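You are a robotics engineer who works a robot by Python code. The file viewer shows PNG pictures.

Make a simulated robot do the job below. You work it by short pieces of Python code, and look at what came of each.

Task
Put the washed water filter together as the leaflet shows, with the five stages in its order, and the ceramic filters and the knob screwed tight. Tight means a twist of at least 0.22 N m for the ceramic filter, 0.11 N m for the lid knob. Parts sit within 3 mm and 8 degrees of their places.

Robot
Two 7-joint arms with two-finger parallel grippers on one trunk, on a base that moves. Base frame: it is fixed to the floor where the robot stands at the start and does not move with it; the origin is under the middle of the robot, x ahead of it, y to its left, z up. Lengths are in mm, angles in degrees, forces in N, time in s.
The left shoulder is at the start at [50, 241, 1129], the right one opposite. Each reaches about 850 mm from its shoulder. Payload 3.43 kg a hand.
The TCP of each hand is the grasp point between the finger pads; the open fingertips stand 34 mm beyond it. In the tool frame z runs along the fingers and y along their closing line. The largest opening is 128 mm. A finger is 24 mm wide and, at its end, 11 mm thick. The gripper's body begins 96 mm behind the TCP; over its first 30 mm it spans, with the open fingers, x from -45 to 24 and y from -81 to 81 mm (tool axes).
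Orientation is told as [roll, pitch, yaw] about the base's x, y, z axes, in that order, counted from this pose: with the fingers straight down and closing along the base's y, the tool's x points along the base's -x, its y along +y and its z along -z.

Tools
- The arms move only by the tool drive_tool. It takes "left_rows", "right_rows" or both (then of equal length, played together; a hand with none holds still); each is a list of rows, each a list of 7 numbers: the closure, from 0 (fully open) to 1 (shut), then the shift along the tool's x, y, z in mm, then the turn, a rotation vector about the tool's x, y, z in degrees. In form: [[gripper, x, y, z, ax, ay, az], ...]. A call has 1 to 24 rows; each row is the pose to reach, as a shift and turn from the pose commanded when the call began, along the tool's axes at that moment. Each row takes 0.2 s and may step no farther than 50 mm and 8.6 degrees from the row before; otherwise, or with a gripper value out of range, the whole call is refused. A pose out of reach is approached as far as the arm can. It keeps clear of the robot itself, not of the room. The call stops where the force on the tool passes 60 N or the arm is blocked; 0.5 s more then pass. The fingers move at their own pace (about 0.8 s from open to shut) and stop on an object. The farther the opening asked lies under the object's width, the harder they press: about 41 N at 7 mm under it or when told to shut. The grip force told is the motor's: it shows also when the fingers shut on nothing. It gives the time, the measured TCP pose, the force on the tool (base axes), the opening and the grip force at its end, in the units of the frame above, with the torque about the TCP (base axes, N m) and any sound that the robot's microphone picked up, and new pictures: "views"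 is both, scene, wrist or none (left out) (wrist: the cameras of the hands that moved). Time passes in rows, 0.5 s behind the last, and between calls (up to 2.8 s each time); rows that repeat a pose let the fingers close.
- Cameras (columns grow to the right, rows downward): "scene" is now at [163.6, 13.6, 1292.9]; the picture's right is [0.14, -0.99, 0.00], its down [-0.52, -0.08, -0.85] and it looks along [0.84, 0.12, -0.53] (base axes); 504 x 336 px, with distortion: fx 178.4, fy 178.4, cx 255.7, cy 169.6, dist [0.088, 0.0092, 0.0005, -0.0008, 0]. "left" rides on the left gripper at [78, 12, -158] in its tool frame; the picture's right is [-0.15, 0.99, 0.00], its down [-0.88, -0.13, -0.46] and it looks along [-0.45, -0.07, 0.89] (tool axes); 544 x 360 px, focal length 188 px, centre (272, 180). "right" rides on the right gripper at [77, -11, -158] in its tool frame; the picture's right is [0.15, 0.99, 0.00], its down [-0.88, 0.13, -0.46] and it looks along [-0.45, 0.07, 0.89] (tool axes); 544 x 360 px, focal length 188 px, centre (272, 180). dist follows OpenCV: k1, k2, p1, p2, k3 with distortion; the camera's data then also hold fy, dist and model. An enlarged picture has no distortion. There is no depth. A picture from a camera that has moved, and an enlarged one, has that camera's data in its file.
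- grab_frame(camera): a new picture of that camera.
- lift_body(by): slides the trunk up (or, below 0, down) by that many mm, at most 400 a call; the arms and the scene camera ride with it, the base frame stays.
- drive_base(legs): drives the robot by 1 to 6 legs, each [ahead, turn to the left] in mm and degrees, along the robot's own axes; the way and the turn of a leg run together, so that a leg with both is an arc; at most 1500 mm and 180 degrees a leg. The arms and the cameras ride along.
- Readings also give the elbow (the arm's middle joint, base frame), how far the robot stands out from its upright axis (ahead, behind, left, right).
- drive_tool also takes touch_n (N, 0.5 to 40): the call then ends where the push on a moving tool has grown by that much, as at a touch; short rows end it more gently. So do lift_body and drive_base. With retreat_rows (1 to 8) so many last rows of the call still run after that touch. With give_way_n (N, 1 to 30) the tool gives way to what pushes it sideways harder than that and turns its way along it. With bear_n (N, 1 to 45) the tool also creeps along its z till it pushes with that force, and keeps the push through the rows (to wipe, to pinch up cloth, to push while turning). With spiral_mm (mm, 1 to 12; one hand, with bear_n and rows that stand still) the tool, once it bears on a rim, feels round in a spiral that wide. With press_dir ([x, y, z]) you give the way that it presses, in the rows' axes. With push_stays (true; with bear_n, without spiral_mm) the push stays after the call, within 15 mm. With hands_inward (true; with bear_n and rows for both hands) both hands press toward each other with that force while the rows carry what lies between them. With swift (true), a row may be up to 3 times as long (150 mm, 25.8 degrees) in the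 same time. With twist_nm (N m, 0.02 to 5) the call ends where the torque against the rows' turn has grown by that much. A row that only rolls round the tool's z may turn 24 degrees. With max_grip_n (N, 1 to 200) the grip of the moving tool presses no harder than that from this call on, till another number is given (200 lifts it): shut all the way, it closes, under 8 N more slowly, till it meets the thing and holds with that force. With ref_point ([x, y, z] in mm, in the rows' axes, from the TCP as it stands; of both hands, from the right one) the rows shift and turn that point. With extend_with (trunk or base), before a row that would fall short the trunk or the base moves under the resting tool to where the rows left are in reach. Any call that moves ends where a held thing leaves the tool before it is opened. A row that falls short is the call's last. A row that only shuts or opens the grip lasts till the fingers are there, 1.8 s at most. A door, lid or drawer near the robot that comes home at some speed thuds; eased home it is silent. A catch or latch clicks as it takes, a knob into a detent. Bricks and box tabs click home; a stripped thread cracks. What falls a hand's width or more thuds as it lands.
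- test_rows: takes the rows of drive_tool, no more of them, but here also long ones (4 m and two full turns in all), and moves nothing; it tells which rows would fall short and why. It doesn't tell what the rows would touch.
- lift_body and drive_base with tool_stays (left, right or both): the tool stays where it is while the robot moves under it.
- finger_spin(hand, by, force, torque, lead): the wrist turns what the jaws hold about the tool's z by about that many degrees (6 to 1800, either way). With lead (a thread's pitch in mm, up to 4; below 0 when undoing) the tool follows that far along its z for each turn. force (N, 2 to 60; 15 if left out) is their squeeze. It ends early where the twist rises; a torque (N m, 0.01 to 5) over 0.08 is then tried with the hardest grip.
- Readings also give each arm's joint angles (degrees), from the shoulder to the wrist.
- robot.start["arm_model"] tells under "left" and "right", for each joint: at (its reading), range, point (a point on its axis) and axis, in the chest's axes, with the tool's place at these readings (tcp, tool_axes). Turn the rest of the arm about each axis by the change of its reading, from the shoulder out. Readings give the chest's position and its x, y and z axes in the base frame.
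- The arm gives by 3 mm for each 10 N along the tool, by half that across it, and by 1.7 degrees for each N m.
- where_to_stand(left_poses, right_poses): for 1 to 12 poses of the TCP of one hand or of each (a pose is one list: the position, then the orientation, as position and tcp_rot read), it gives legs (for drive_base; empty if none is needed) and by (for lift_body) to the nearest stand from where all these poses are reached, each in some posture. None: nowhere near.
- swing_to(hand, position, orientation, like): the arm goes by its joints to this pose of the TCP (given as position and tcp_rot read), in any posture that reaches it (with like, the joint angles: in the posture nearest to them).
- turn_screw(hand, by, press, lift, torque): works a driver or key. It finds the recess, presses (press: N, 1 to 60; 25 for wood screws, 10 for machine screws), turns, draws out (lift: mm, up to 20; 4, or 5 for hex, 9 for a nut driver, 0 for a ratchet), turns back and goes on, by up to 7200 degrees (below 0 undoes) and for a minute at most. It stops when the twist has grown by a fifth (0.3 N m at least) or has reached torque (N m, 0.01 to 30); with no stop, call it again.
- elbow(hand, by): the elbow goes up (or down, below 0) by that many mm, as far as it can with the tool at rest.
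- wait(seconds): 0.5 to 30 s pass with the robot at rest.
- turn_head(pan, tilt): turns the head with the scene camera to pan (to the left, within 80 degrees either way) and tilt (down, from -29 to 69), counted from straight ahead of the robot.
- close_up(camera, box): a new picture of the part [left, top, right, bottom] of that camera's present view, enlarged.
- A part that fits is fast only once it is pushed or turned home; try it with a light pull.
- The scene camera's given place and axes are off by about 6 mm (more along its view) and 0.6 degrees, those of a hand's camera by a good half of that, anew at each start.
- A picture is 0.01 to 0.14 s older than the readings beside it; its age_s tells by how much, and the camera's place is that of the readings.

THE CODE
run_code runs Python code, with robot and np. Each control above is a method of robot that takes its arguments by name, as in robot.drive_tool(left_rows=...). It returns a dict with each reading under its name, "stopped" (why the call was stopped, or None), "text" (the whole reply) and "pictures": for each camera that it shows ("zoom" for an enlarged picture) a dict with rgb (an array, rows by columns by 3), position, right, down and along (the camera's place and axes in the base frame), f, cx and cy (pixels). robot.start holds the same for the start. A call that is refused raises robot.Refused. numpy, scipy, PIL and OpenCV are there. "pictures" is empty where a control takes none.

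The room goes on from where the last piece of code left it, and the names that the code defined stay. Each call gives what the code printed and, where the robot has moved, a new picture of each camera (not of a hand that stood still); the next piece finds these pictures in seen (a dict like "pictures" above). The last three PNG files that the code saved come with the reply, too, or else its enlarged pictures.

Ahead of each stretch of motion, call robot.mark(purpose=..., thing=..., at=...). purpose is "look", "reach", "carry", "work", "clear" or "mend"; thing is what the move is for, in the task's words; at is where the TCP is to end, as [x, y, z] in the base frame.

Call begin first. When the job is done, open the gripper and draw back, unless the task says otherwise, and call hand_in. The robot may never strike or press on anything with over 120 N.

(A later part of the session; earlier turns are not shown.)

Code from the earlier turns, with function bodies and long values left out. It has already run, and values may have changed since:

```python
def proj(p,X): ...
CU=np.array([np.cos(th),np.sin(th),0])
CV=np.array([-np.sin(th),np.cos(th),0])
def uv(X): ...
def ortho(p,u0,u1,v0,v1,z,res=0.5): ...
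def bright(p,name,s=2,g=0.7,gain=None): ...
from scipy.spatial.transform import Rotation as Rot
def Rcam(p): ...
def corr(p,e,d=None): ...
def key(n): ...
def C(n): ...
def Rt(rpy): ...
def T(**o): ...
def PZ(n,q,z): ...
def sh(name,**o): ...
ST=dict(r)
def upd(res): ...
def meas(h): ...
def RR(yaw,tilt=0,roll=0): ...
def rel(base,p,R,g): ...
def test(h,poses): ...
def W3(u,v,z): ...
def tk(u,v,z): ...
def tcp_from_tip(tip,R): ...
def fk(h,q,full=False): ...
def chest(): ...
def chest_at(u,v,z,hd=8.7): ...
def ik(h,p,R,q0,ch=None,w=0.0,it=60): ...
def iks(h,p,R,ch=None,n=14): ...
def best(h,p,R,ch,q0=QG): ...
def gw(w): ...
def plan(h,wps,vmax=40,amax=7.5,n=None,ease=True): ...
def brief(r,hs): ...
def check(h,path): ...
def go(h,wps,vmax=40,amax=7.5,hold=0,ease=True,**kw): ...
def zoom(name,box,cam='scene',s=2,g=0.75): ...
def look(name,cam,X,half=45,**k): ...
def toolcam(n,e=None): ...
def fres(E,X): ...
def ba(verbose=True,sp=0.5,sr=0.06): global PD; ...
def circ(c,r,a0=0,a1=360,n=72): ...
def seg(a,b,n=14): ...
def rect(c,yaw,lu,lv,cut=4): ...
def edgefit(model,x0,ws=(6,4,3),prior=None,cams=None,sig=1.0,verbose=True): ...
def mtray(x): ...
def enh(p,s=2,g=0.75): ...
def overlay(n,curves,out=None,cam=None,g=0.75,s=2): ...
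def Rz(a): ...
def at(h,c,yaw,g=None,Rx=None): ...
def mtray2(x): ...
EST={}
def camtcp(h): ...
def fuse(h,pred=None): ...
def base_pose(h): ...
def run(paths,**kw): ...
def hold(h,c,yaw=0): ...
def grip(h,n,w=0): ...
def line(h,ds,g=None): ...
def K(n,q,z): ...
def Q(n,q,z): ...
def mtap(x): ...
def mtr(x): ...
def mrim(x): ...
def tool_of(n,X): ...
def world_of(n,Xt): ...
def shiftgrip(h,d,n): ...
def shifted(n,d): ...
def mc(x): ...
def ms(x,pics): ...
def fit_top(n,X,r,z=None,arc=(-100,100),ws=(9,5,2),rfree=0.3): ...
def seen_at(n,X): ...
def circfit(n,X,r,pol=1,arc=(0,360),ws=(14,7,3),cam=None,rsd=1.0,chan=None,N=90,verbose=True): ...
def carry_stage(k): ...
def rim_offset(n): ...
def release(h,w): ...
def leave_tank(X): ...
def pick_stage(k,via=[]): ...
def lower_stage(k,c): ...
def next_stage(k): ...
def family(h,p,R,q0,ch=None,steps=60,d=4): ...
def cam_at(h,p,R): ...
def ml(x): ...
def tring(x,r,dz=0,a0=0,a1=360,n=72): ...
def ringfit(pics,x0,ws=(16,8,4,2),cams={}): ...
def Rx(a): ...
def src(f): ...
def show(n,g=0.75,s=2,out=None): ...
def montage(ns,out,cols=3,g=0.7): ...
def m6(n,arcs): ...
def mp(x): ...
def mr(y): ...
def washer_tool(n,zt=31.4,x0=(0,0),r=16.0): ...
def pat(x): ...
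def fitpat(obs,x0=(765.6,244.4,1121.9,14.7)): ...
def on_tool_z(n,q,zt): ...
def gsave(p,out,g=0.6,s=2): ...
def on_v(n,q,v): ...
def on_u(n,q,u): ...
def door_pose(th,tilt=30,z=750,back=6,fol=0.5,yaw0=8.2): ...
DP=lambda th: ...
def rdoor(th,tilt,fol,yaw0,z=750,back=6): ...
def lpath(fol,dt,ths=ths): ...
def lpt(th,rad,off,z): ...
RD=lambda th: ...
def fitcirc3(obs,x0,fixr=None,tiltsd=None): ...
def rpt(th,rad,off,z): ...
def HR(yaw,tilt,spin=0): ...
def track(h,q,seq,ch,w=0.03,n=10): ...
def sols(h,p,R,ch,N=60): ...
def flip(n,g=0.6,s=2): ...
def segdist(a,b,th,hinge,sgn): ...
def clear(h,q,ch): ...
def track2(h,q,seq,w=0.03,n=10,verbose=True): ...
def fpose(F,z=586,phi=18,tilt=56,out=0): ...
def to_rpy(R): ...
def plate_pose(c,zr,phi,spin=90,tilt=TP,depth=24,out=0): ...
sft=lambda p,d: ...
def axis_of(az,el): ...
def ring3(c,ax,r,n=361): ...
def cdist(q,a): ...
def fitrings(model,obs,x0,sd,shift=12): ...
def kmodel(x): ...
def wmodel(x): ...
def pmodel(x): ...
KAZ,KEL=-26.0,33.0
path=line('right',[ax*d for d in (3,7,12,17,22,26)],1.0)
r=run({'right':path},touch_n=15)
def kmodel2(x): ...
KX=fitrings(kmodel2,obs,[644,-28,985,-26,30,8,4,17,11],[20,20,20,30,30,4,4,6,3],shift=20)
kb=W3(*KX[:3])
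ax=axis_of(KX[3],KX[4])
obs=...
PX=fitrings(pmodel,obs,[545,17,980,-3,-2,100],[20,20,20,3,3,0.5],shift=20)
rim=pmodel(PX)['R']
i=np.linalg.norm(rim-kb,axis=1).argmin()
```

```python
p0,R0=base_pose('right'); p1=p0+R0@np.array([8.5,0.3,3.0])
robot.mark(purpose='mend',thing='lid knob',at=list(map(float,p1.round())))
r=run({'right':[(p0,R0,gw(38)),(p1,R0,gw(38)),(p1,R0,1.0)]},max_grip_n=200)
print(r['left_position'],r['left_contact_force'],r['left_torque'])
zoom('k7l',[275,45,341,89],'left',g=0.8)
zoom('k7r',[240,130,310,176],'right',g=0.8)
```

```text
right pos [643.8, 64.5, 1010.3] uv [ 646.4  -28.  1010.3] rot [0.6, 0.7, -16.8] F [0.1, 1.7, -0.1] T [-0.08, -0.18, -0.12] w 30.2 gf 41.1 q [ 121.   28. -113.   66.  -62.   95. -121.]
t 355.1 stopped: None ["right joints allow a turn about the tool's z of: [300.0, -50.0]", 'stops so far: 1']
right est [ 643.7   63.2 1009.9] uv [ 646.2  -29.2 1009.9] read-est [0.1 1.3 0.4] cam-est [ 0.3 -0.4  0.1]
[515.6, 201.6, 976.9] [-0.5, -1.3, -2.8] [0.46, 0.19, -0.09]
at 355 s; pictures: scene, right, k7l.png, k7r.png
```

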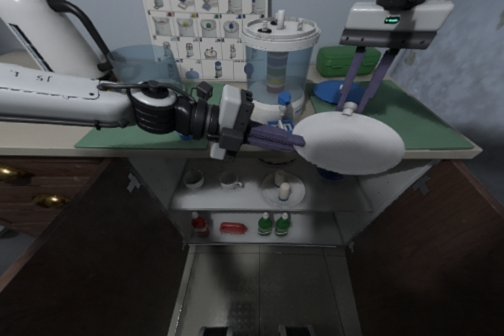

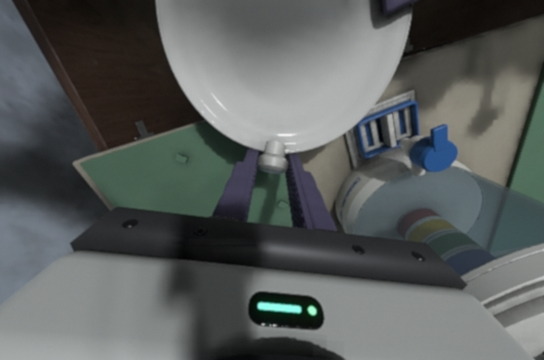

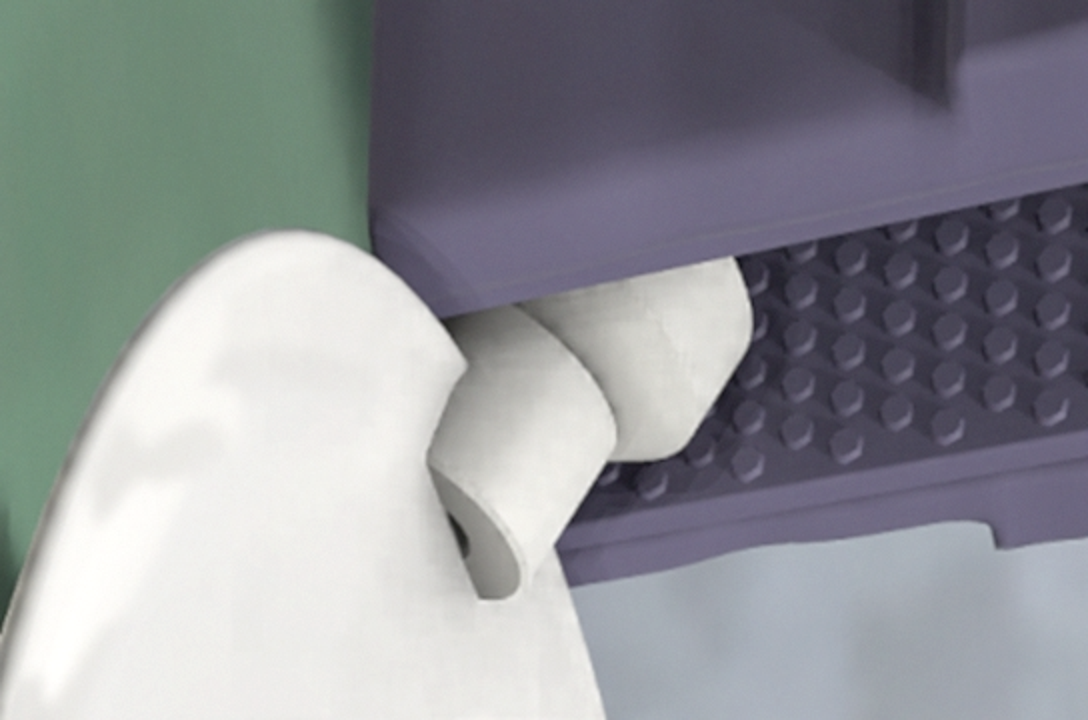

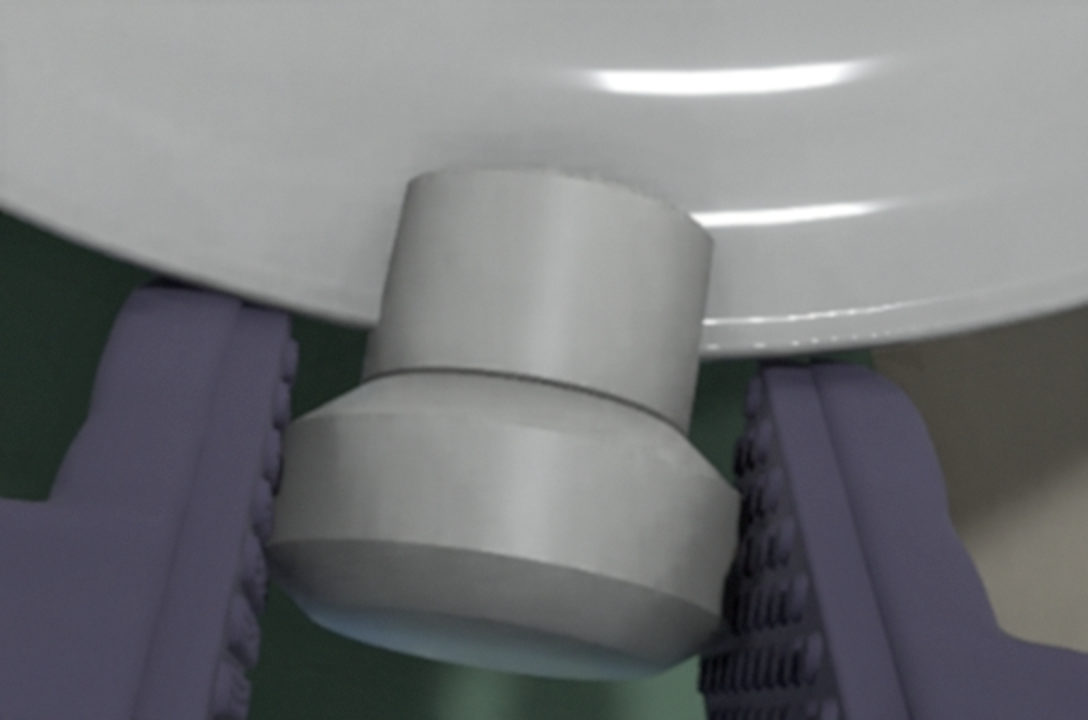

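```python
p0,R0=base_pose('right'); kt=np.array([4.5,0.5,22.5]); c0=p0+R0@kt; ax=axis_of(-28,31); d=axis_of(-36,25)
def twist_rows(seq):
    out=[]
    for s,a in seq:
        Rr=Rot.from_rotvec(ax*np.radians(a)).as_matrix()@R0; out.append((c0+d*s-Rr@kt,Rr,1.0))
    return out
path=twist_rows([(4,0),(8,4),(10,10),(12,15),(13,8),(15,0),(17,-8),(18,-15),(19,-8),(21,0)]); path+=[path[-1]]*2
robot.mark(purpose='work',thing='lid knob',at=list(map(float,path[-1][0].round())))
if check('right',path):
    r=run({'right':path},touch_n=28)
    print(r['left_position'],r['left_contact_force'],r['left_torque'],r['left_gripper_width'])
    zoom('k8l',[270,25,360,85],'left',g=0.8)
    zoom('k8r',[230,120,320,180],'right',g=0.8)
```

```text
every row is in reach
right pos [658.6, 58.4, 1016.9] uv [ 660.2  -36.1 1016.9] rot [0.7, 1.6, -17.1] F [-8.7, 8.1, -2.1] T [0.09, -0.02, -0.07] w 30.4 gf 40.6 q [ 120.   26. -113.   59.  -61.   97. -125.]
t 357.8 stopped: None ["right joints allow a turn about the tool's z of: [300.0, -50.0]", 'stops so far: 1']
right est [ 658.3   58.4 1017.2] uv [ 659.9  -36.1 1017.2] read-est [ 0.3  0.  -0.3] cam-est [-0.2 -0.   0.3]
[517.9, 200.0, 978.4] [9.1, -8.0, -0.8] [0.27, 0.04, 0.01] 4.2
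at 358 s; pictures: scene, right, left, k8l.png, k8r.png
```

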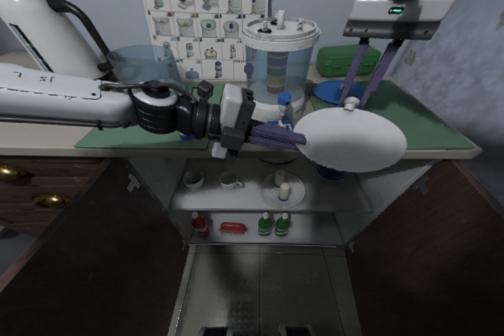

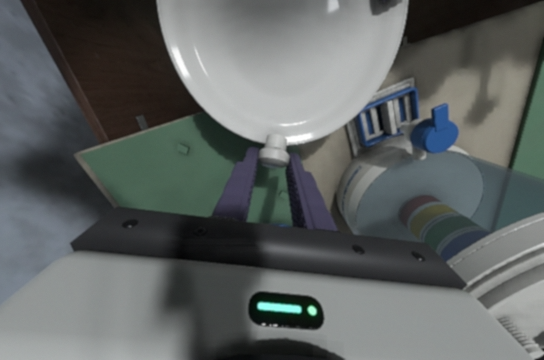

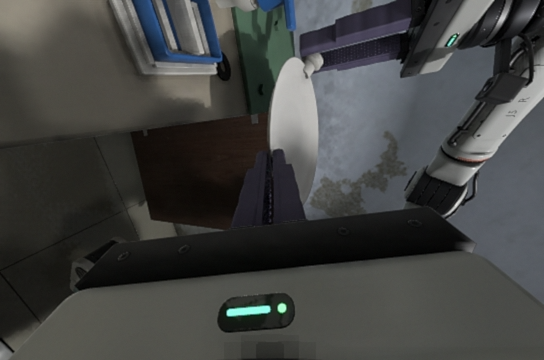

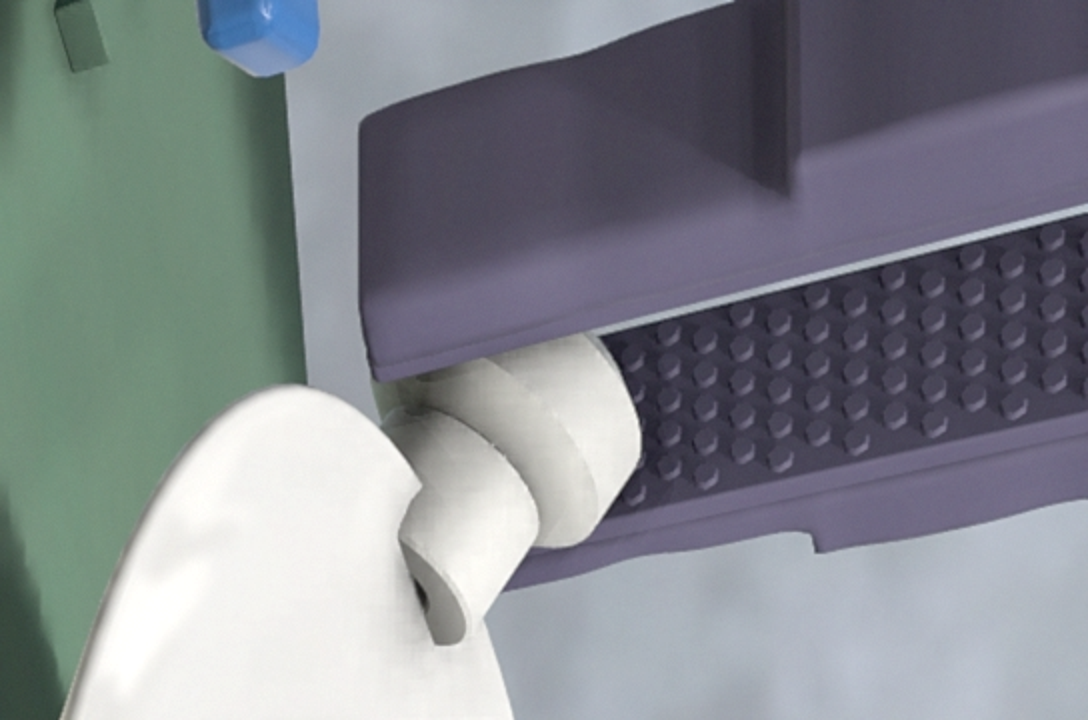

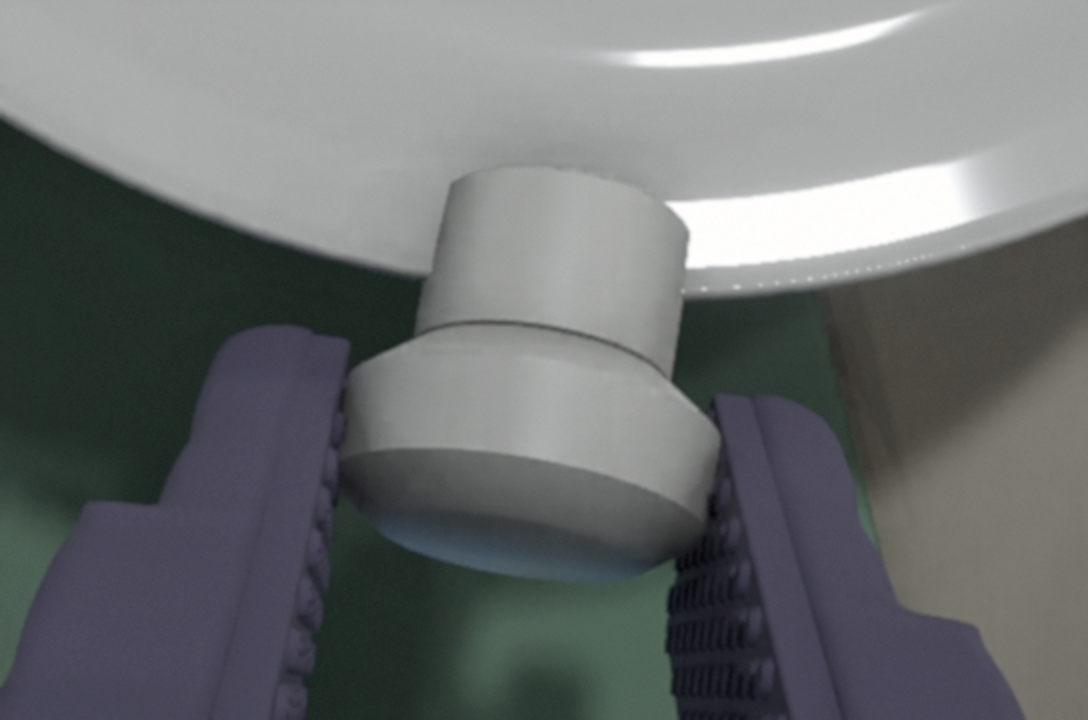

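```python
fuse('left')
look('p9r','right',EST['left'][0]+EST['left'][1][:,2]*25,50,g=0.8)
r=upd(robot.wait(seconds=3)); print(r['left_contact_force'],r['right_contact_force'],r.get('left_mean force'),r.get('right_mean force'),r['left_torque'],r['right_torque'],r['left_gripper_width'],r['right_gripper_width'],r['left_position'],r['right_position'])
zoom('k9l',[270,25,360,85],'left',g=0.8)
zoom('k9r',[230,120,320,180],'right',g=0.8)
```

```text
left est [517.  200.3 979.3] uv [540.3 124.5 979.3] read-est [ 0.9 -0.3 -0.9] cam-est [-0.7  0.2  0.7]
[1.5, -2.6, -3.0] [3.4, -1.2, -0.6] [4.36, -4.88, -1.73] [-4.3, 5.27, -1.64] [0.34, 0.08, -0.32] [0.86, -0.61, -0.12] 4.2 28.4 [514.7, 202.9, 977.8] [662.6, 53.2, 1016.9]
at 361 s; pictures: scene, right, left, p9r.png, k9l.png, k9r.png
```

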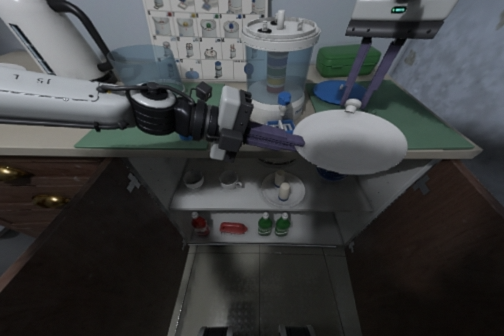

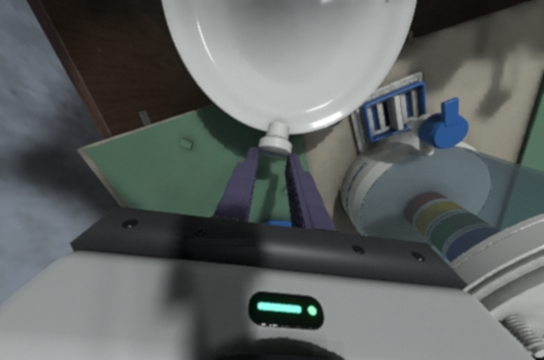

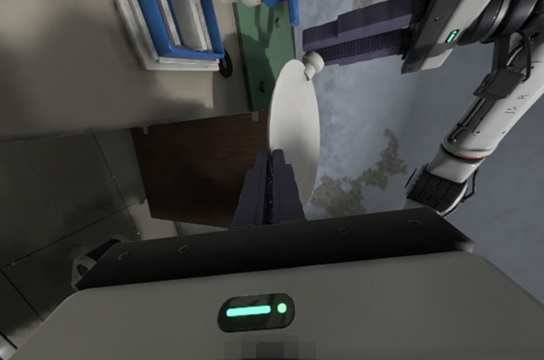

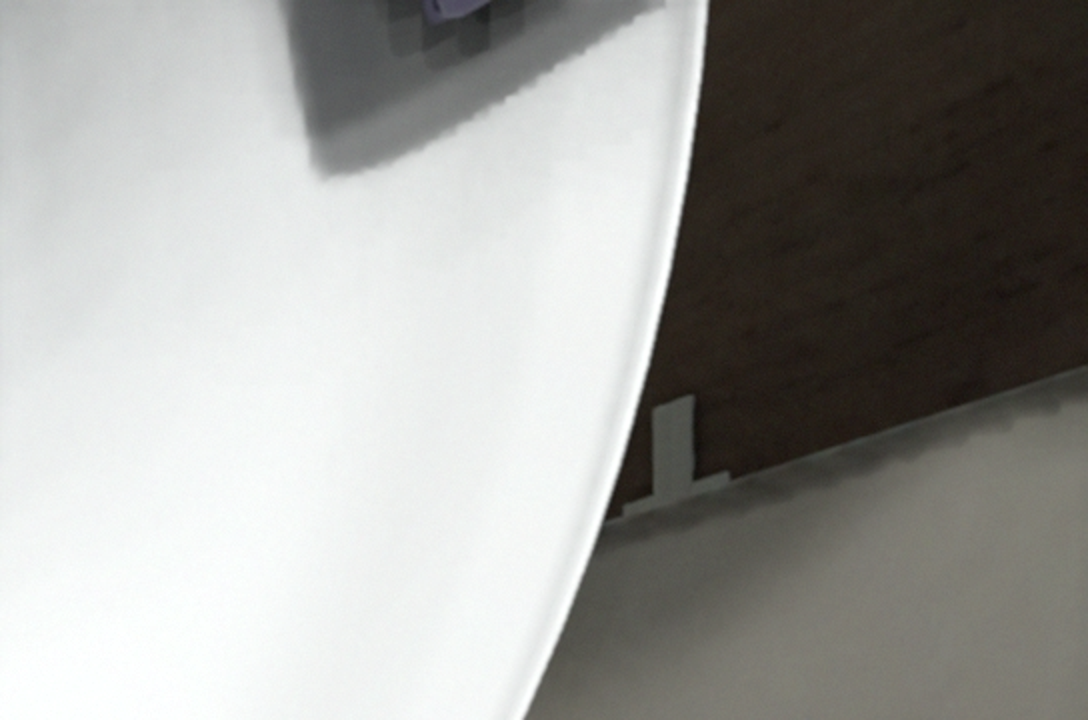

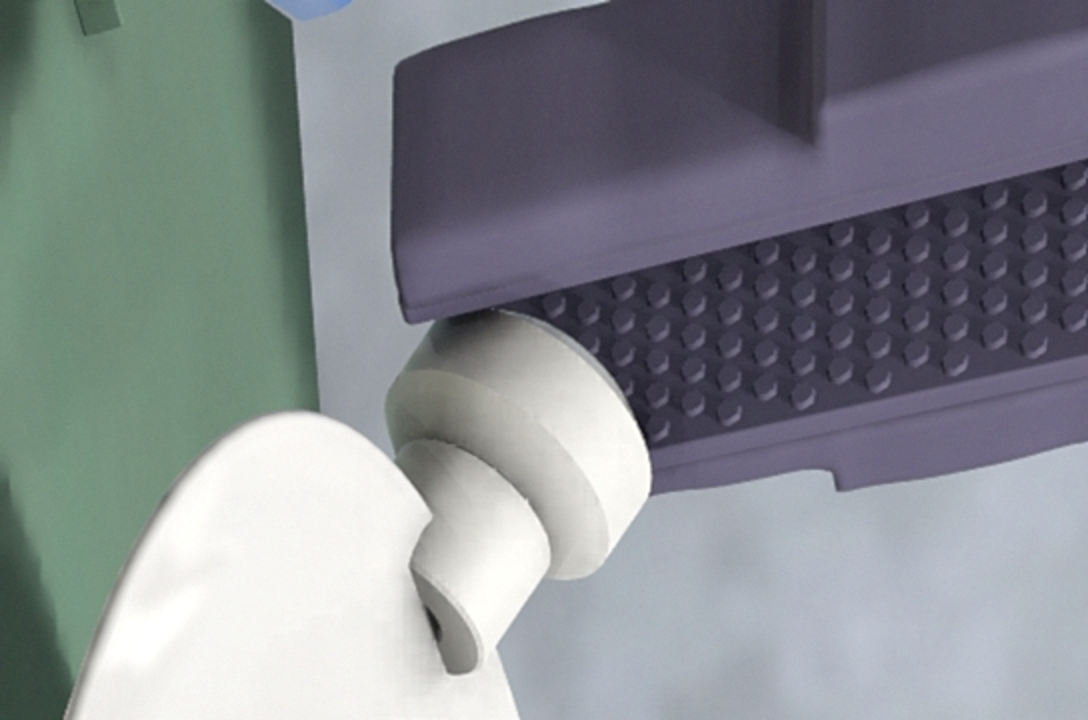

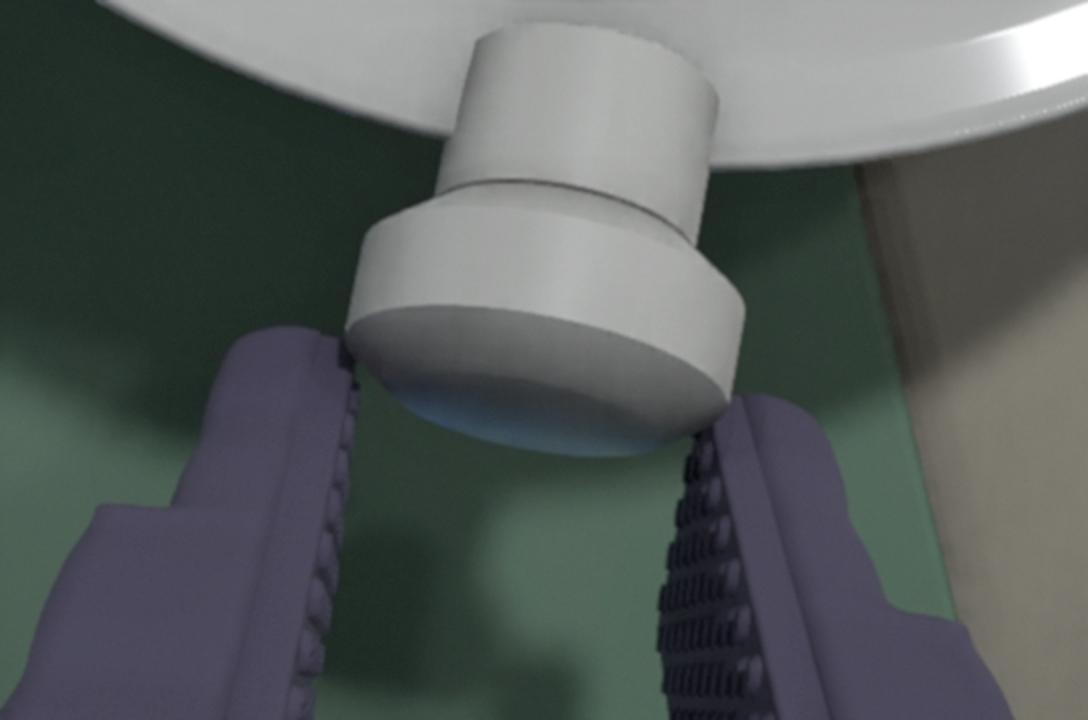

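```python
fuse('left'); fuse('right')
# plate and knob in the left tool frame, from the nearly unloaded pictures
kb_t=tool_of('k6l',kb); kax_t=tool_of('k6l',kb+axis_of(KX[3],KX[4]))-kb_t; pc_t=tool_of('k6l',W3(*PX[:3])); rim_t=tool_of('k6l',rim[i])
print(kb_t.round(1),kax_t.round(2),pc_t.round(1),rim_t.round(1))
pL,RL=EST['left']; pR,RRr=EST['right']; print('knob now',uv(pL+RL@kb_t),'pinch',uv(pL+RL@np.array([0,0,22.])))
def Zr(a): return Rot.from_euler('z',a,degrees=True).as_matrix()
RL2=Zr(15)@RL; pL2=W3(700,-90,953)-RL2@kb_t
print('left tcp',uv(pL2),'plate',uv(pL2+RL2@pc_t),'pinch',uv(pL2+RL2@np.array([0,0,22.])),'cam',uv(pL2+RL2@np.array([78,12,-158.])),'rim',uv(pL2+RL2@rim_t))
for y in (-81,81):
    for x in (-45,24): print('body',uv(pL2+RL2@np.array([x,y,-96.])))
a2=RL2@kax_t; print('axis az',np.degrees(np.arctan2(a2@CV,a2@CU)),np.degrees(np.arcsin(a2[2])))
ch=chest()
track2('left',ST['left_joint angles'],[(pL,RL,ch),(pL2,RL2,ch),(pL2-axis_of(-39,5)*15,RL2,ch)])
rim2=pL2+RL2@rim_t
for tl in (0,8):
    Rf=HR(-20,tl); pf=rim2-axis_of(-15,0)*12+[0,0,2]-Rf[:,2]*34.4
    track2('right',ST['right_joint angles'],[(pR,RRr,ch),(pf+[0,0,15],Rf,ch),(pf,Rf,ch),(pf+axis_of(-39,5)*45,Rf,ch)])
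```

```text
left est [514.1 202.7 978. ] uv [537.7 127.3 978. ] read-est [ 0.6  0.2 -0.2] cam-est [-0.5 -0.2  0.2]
right est [ 662.1   52.1 1017.4] uv [ 662.8  -42.8 1017.4] read-est [ 0.5  1.1 -0.5] cam-est [-0.4 -0.8  0.4]
[ 89.3  65.8 151.7] [0.69 0.67 0.28] [ -6.3  41.5 102.3] [ 80.6  62.7 147.8]
knob now [643.5 -27.6 989.3] pinch [540.  106.7 970.5]
left tcp [557.7  32.3 941.7] plate [591.2 -73.1 945.6] pinch [565.2  13.  934.2] cam [ 578.1  194.7 1008.1] rim [690.2 -88.7 951.3]
body [474.2 126.5 897.7]
body [538.6 151.2 898.7]
body [ 491.9   74.  1049.9]
body [ 556.3   98.7 1050.9]
axis az -14.82978519848801 33.27135838104392
   [558.  32. 942.] err 0.0 marg 32 jump 3 door,wall [173 883] el [ 430.  516. 1130.] [103.0, 19.0, -113.0, 108.0, 4.0, -15.0, 8.0]
   [546.  42. 940.] err 0.0 marg 33 jump 2 door,wall [169 885] el [ 428.  535. 1104.] [98.0, 23.0, -108.0, 111.0, 17.0, -17.0, -11.0]
   [ 679.  -86. 1003.] err 0.0 marg 16 jump 2 door,wall [203 182] el [ 400. -185. 1184.] [115.0, 29.0, -108.0, 54.0, -70.0, 99.0, -137.0]
   [679. -86. 988.] err 0.0 marg 16 jump 0 door,wall [202 177] el [ 401. -190. 1177.] [114.0, 30.0, -107.0, 56.0, -71.0, 98.0, -136.0]
   [ 714. -114.  992.] err 0.0 marg 14 jump 3 door,wall [202 179] el [ 422. -152. 1164.] [110.0, 23.0, -105.0, 34.0, -74.0, 101.0, -149.0]
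   [ 674.  -84. 1002.] err 0.0 marg 18 jump 2 door,wall [201 153] el [ 383. -214. 1186.] [117.0, 35.0, -106.0, 68.0, -76.0, 93.0, -129.0]
   [674. -84. 987.] err 0.0 marg 22 jump 0 door,wall [200 149] el [ 384. -218. 1178.] [116.0, 36.0, -106.0, 70.0, -77.0, 92.0, -128.0]
   [ 709. -112.  991.] err 0.0 marg 22 jump 2 door,wall [200 151] el [ 399. -198. 1172.] [113.0, 32.0, -105.0, 55.0, -78.0, 93.0, -138.0]
at 361 s; pictures: none, as the robot has not moved
```

```python
Rf=HR(-19,4); pf=rim2-axis_of(-15,0)*13+[0,0,2]-Rf[:,2]*34.4
n=9
pl_=plan('left',[(pL2,RL2,1.0)],n=n)
pr_=plan('right',[(pf+[0,0,11],Rf,gw(46))],n=n)
pre=[(pR,RRr,gw(46)),(pR+[0,0,12],RRr,gw(46))]
pr_=[(p+np.array([0,0,16.*(1-(k+1)/n)]),R,gw(46)) for k,(p,R,g) in enumerate(pr_)]
pl_=[(pL,RL,1.0)]*2+pl_; pr_=pre+pr_
for a,b in zip(pl_,pr_):
    rm=a[0]+a[1]@rim_t; print((b[1].T@(rm-b[0])).round(1))
robot.mark(purpose='mend',thing='lid knob',at=list(map(float,pr_[-1][0].round())))
if check('left',pl_) and check('right',pr_):
    r=run({'left':pl_,'right':pr_})
    zoom('k10l',[265,30,355,90],'left',g=0.8)
    look('k10r','right',pL2+RL2@kb_t,42,g=0.8)
    look('k10s','scene',pL2+RL2@kb_t,25,g=0.8)
```

```text
[33.5  4.9 30.1]
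[33.4  4.8 42.1]
[31.4  4.8 44.9]
[25.6  4.6 44.9]
[18.8  4.2 45.3]
[12.3  3.7 45.9]
[ 6.   3.2 46.7]
[-0.1  2.5 47.6]
[-5.8  1.8 48.6]
[-10.4   1.1  49.2]
[-12.    0.9  48.3]
every row is in reach
every row is in reach
left pos [546.9, 108.8, 938.4] uv [556.8  29.7 938.4] rot [69.6, 0.4, -150.6] F [-1.0, -0.6, -3.0] T [0.35, 0.21, 0.0] w 4.1 gf 41.1 q [ 103.   19. -114.  108.    3.  -15.    9.]
right pos [679.3, 14.9, 1000.4] uv [ 674.5  -82.1 1000.4] rot [0.1, -3.4, -10.9] F [0.3, -0.6, 0.5] T [-0.01, -0.04, -0.02] w 45.4 gf 0.0 q [ 120.   32. -114.   62.  -67.   93. -134.]
t 364.8 stopped: None ["left joints allow a turn about the tool's z of: [270.0, -280.0]", "right joints allow a turn about the tool's z of: [310.0, -40.0]", 'stops so far: 1']
left est [547.3 110.6 940.6] uv [557.5  31.4 940.6] read-est [-0.4 -1.8 -2.2] cam-est [0.2 0.2 0.3]
right est [679.5  13.8 999.6] uv [674.5 -83.2 999.6] read-est [-0.2  1.1  0.8] cam-est [-1.3  0.7  0.7]
at 365 s; pictures: scene, right, left, k10l.png, k10r.png, k10s.png
```

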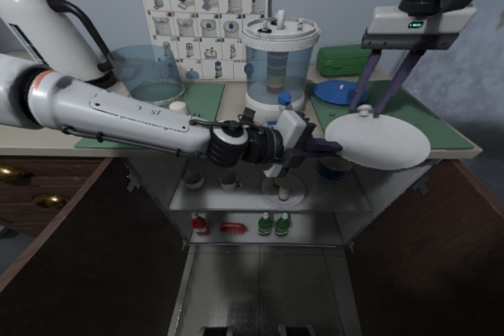

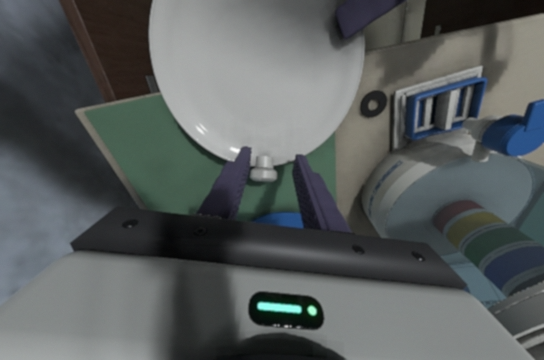

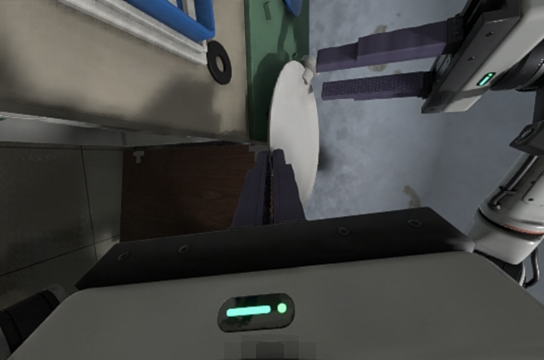

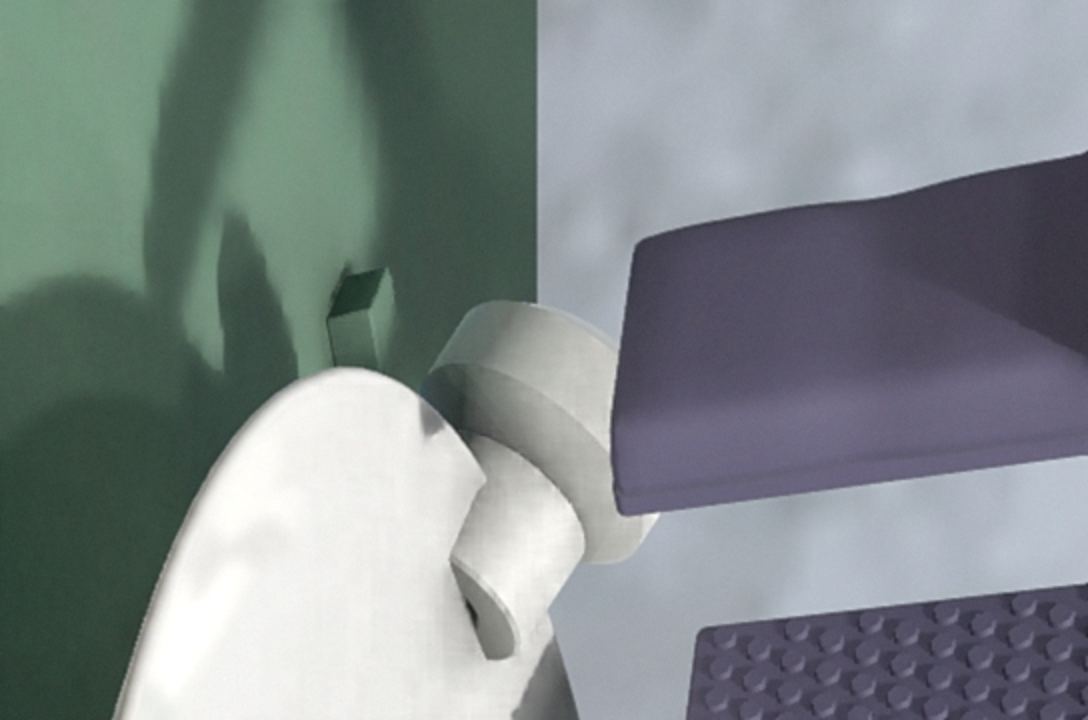

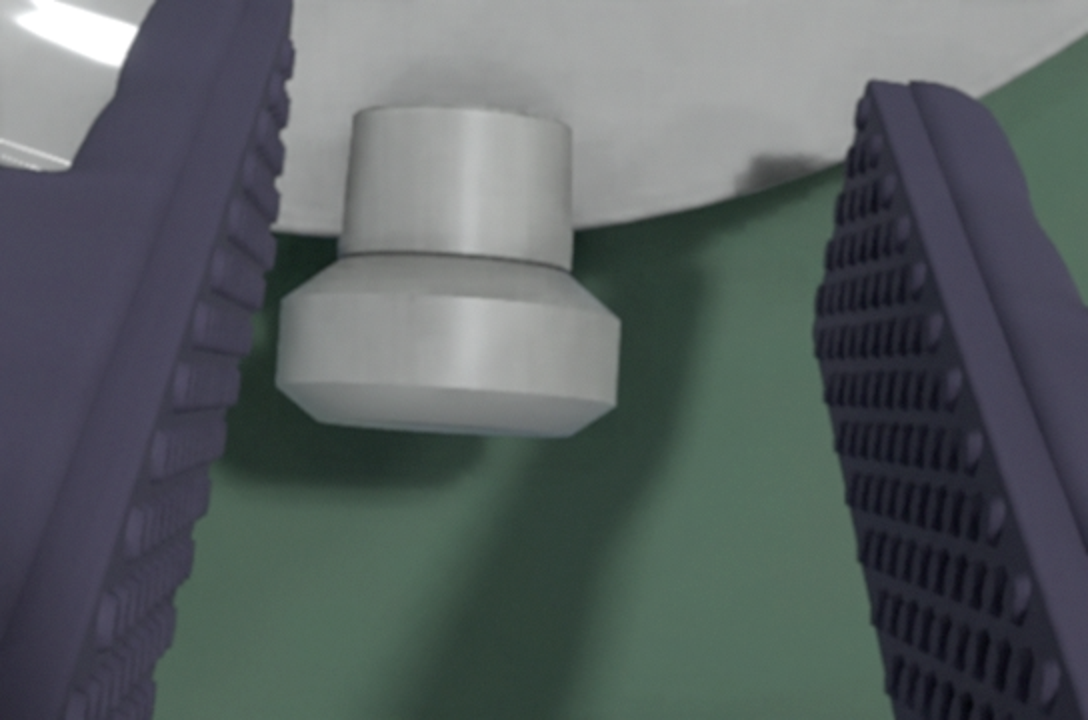

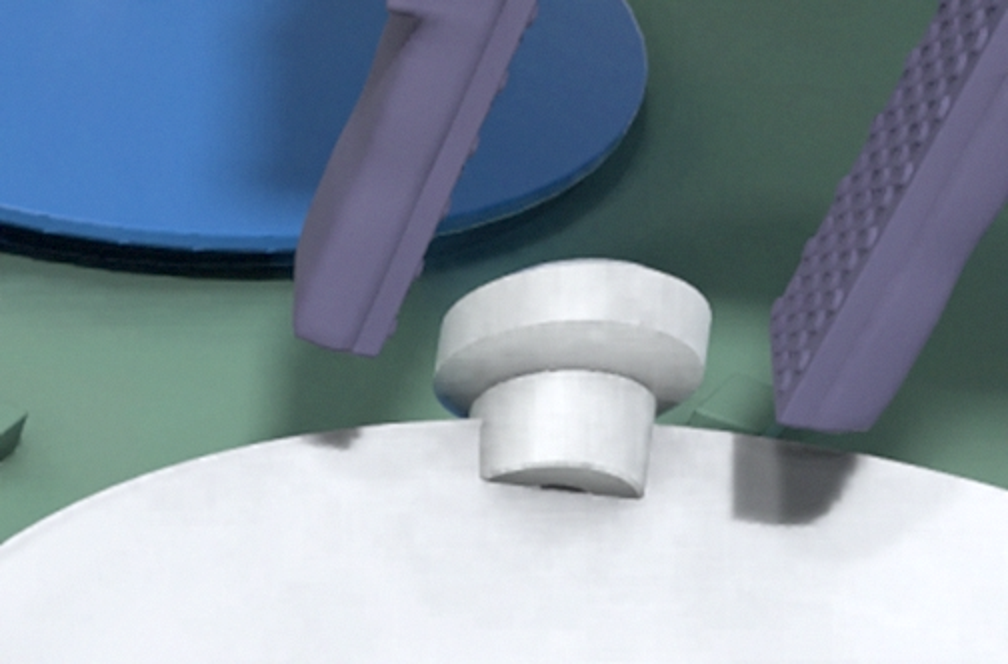

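```python
obs=[('k10r','C',[(356,112),(400,106),(460,107),(520,112),(570,125)]),('k10r','J',[(342,257),(400,252),(460,254),(520,260),(570,270)]),('k10r','A',[(282,298),(360,293),(460,296),(560,307),(620,321)]),('k10r','B',[(277,383),(350,382),(450,386),(550,395),(616,405)]),
('k10l','C',[(452,557),(485,575),(510,610),(519,640),(505,659)]),('k10l','J',[(470,432),(510,446),(550,480),(580,520),(584,550)]),('k10l','A',[(424,385),(445,364),(490,372),(550,408),(605,470),(610,563)]),('k10l','B',[(470,310),(505,300),(560,312),(615,345)]),
('k10s','C',[(481,478),(520,467),(570,466),(620,480),(643,495)]),('k10s','J',[(470,410),(500,380),(560,369),(620,376),(655,400)]),('k10s','A',[(434,380),(460,345),(530,323),(600,320),(670,337),(705,370)]),('k10s','B',[(442,320),(480,283),(540,263),(600,259),(670,275),(711,310)])]
KX=fitrings(kmodel2,obs,[698,-95,953,-8,33,8.4,4.3,17.8,10.8],[20,20,20,30,30,.5,.5,.5,.3],shift=15)
kb=W3(*KX[:3]); ax=axis_of(KX[3],KX[4])
print('tool coords: head bottom',tool_of('k10r',kb).round(1),'head top',tool_of('k10r',kb+ax*KX[5]).round(1),'stem end',tool_of('k10r',kb-ax*KX[7]).round(1))
obs=[('k10r','R',[(0,163),(65,185),(275,232),(338,235),(578,230),(700,208),(835,163),(985,97),(1088,32)]),('k10l','R',[(112,720),(140,630),(175,540),(220,455),(280,390),(345,367),(400,383),(450,428),(484,478),(555,625),(580,715)]),('k10s','R',[(0,545),(80,502),(200,458),(320,431),(470,419),(660,425),(860,452),(1008,490)])]
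PX=fitrings(pmodel,obs,[591,-73,945,-3,-2,100],[20,20,20,3,3,0.5],shift=15)
rim=pmodel(PX)['R']; i=np.linalg.norm(rim-kb,axis=1).argmin(); print('rim',uv(rim[i]),'tool',tool_of('k10r',rim[i]).round(1),'along axis',((rim[i]-kb)@ax).round(1))
for n in ['k10l','k10r']:
    t,R=EST['right']
    fg=[np.array([world_of('k10r',[x,y,34.4]) for x in np.linspace(-12,12,9)]) for y in (-22.7,22.7)]
    overlay(n,[c[::9] for c in list(kmodel2(KX).values())]+[rim[::3]]+fg)
```

```text
[696.2 -97.7 948.8 -14.5  33.3   8.2   4.3  17.7  10.9] {'k10l': [2.0, -12.0], 'k10r': [-3.0, -7.0], 'k10s': [-0.0, 3.0]} rms 1.16
tool coords: head bottom [-23.5  -6.9  53. ] head top [-30.6  -6.3  48.9] stem end [-8.2 -8.1 61.8]
[592.1 -77.8 942.7  -4.3  -1.9 100. ] {'k10l': [5.0, -8.0], 'k10r': [-4.0, -9.0], 'k10s': [6.0, 2.0]} rms 0.51
rim [690.2 -96.8 946.4] tool [-17.5  -8.   55.1] along axis -6.3
at 365 s; pictures: k10l.png, k10r.png
```

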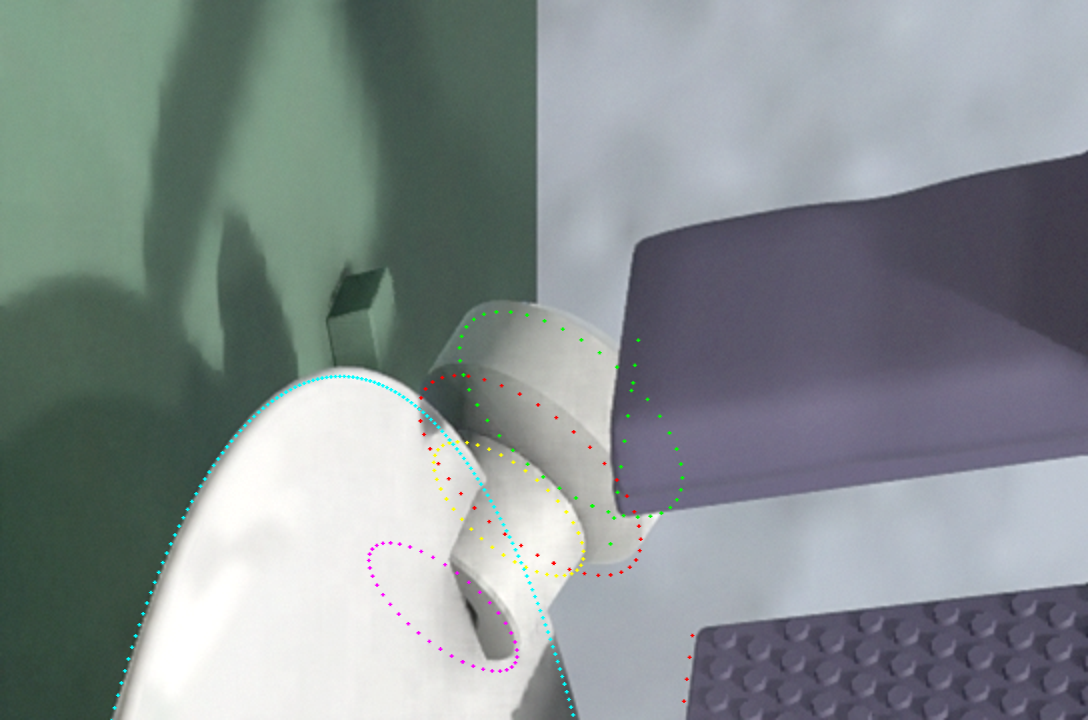

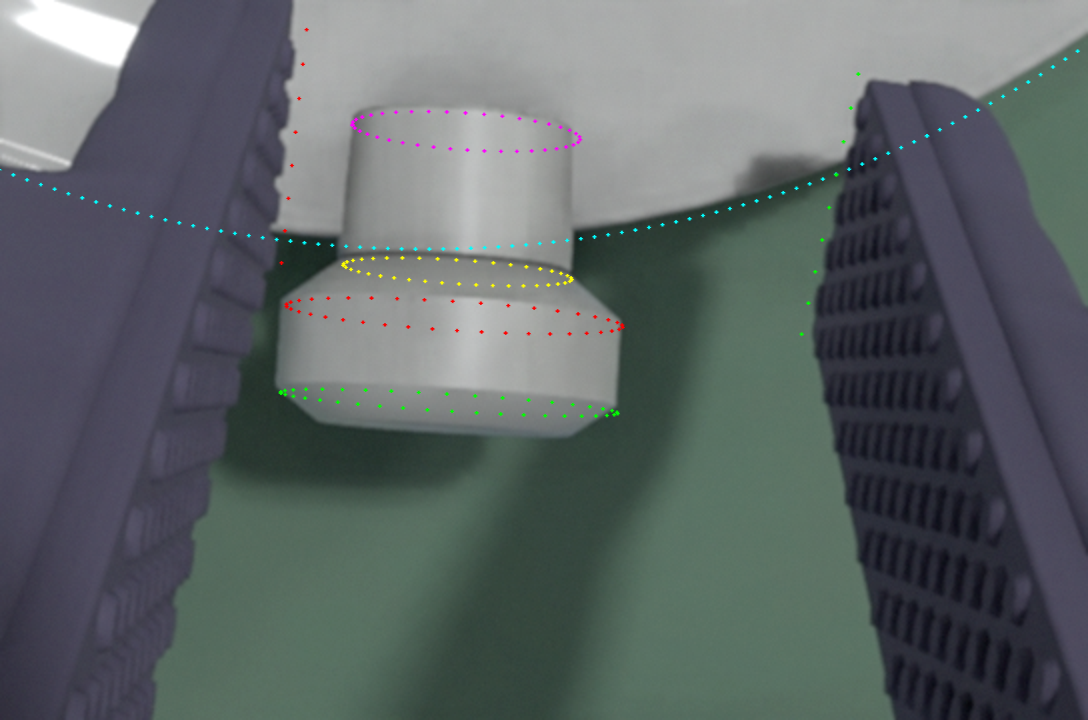

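```python
p0,R0=base_pose('right'); p1=p0+R0@np.array([-1.0,-7.3,18.0]); d=axis_of(-40.5,7)
path=[(p0+R0@np.array([0,-6,7.]),R0,gw(40)),(p1,R0,gw(30)),(p1,R0,gw(23))]+[(p1+d*s,R0,gw(23)) for s in (3,7,11,15,19,23,26)]
path+=[path[-1]]*4
robot.mark(purpose='work',thing='lid knob',at=list(map(float,path[-1][0].round())))
def watch(tag,r):
    print('L',r['left_position'],r['left_gripper_width'],'meanF',r.get('left_mean force'),'R meanF',r.get('right_mean force'),'w',r['right_gripper_width'])
    zoom(tag+'l',[255,25,365,98],'left',g=0.8); zoom(tag+'r',[225,125,325,191],'right',g=0.8)
if check('right',path):
    r=run({'right':path}); watch('k11',r)
```

```text
every row is in reach
right off by [-5.8  6.7 -1.3]
right pos [696.2, -0.8, 983.6] uv [ 689.  -100.1  983.6] rot [1.0, -1.5, -9.6] F [-19.4, 9.5, 0.0] T [0.36, 0.64, 0.3] w 23.0 gf 2.9 q [ 116.   31. -113.   56.  -67.   93. -140.]
t 368.3 stopped: None ["right joints allow a turn about the tool's z of: [320.0, -30.0]", 'stops so far: 1']
right est [695.5  -1.3 983.4] uv [ 688.2 -100.5  983.4] read-est [0.7 0.5 0.2] cam-est [-0.5 -0.4 -0.1]
L [558.1, 110.0, 941.5] 5.4 meanF [19.21, -10.05, -3.03] R meanF [-19.09, 10.07, -0.62] w 23.0
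at 368 s; pictures: scene, right, left, k11l.png, k11r.png
```

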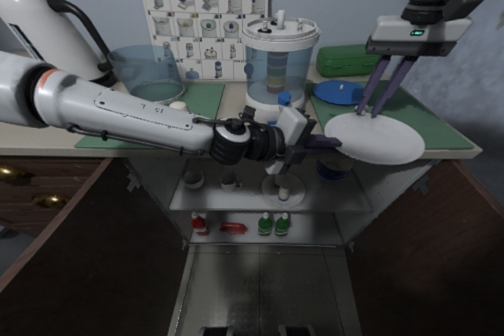

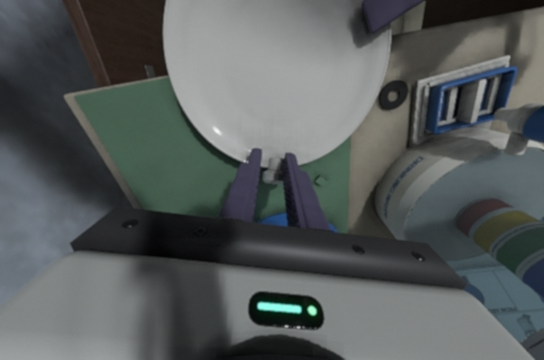

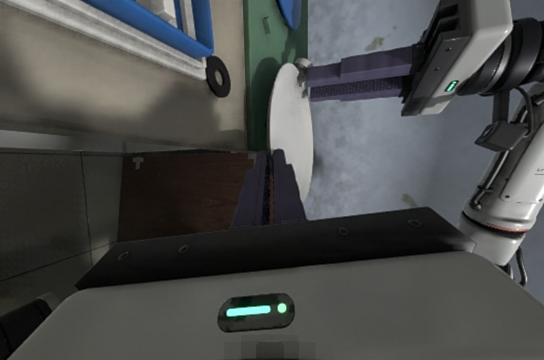

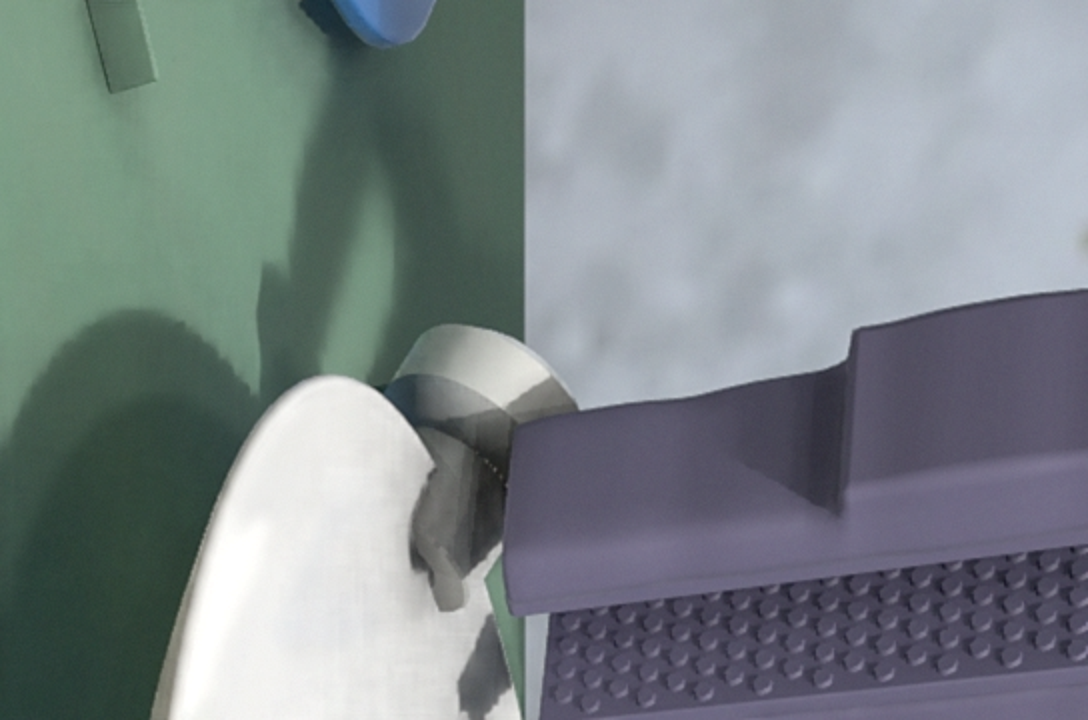

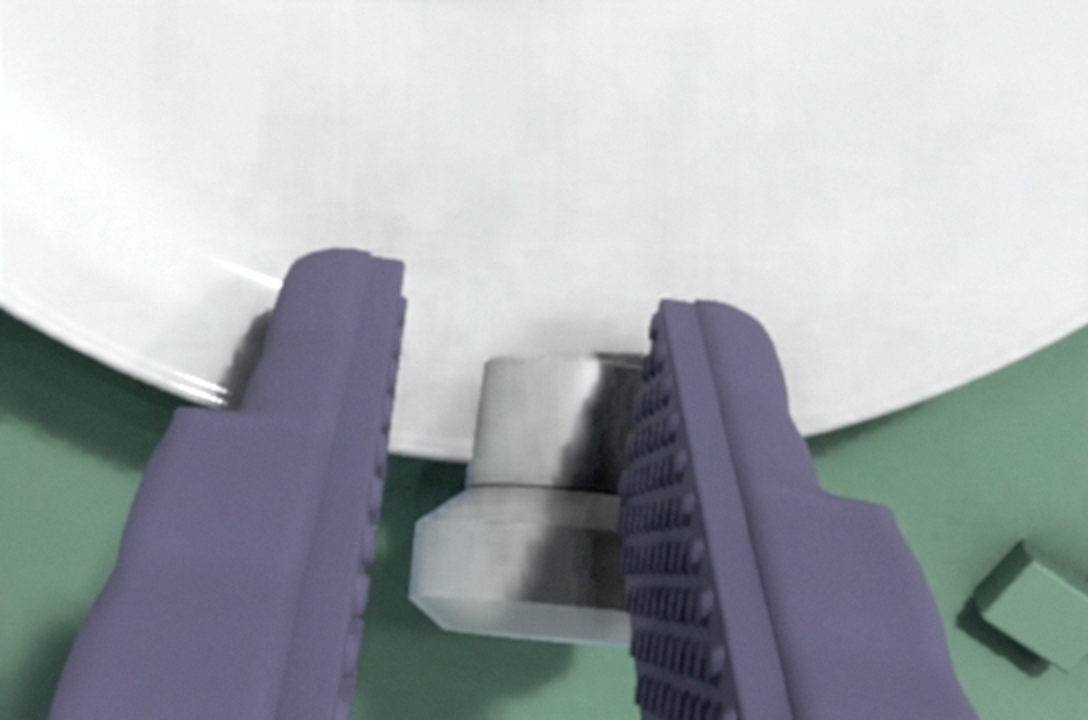

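```python
r=upd(robot.wait(seconds=4)); watch('k12',r); look('k12s','scene',kb,60,g=0.8)
```

```text
L [548.0, 110.4, 940.2] 5.4 meanF [2.96, -1.78, -1.26] R meanF [-3.47, 0.98, 4.8] w 22.8
at 374 s; pictures: scene, right, left, k12l.png, k12r.png, k12s.png
```

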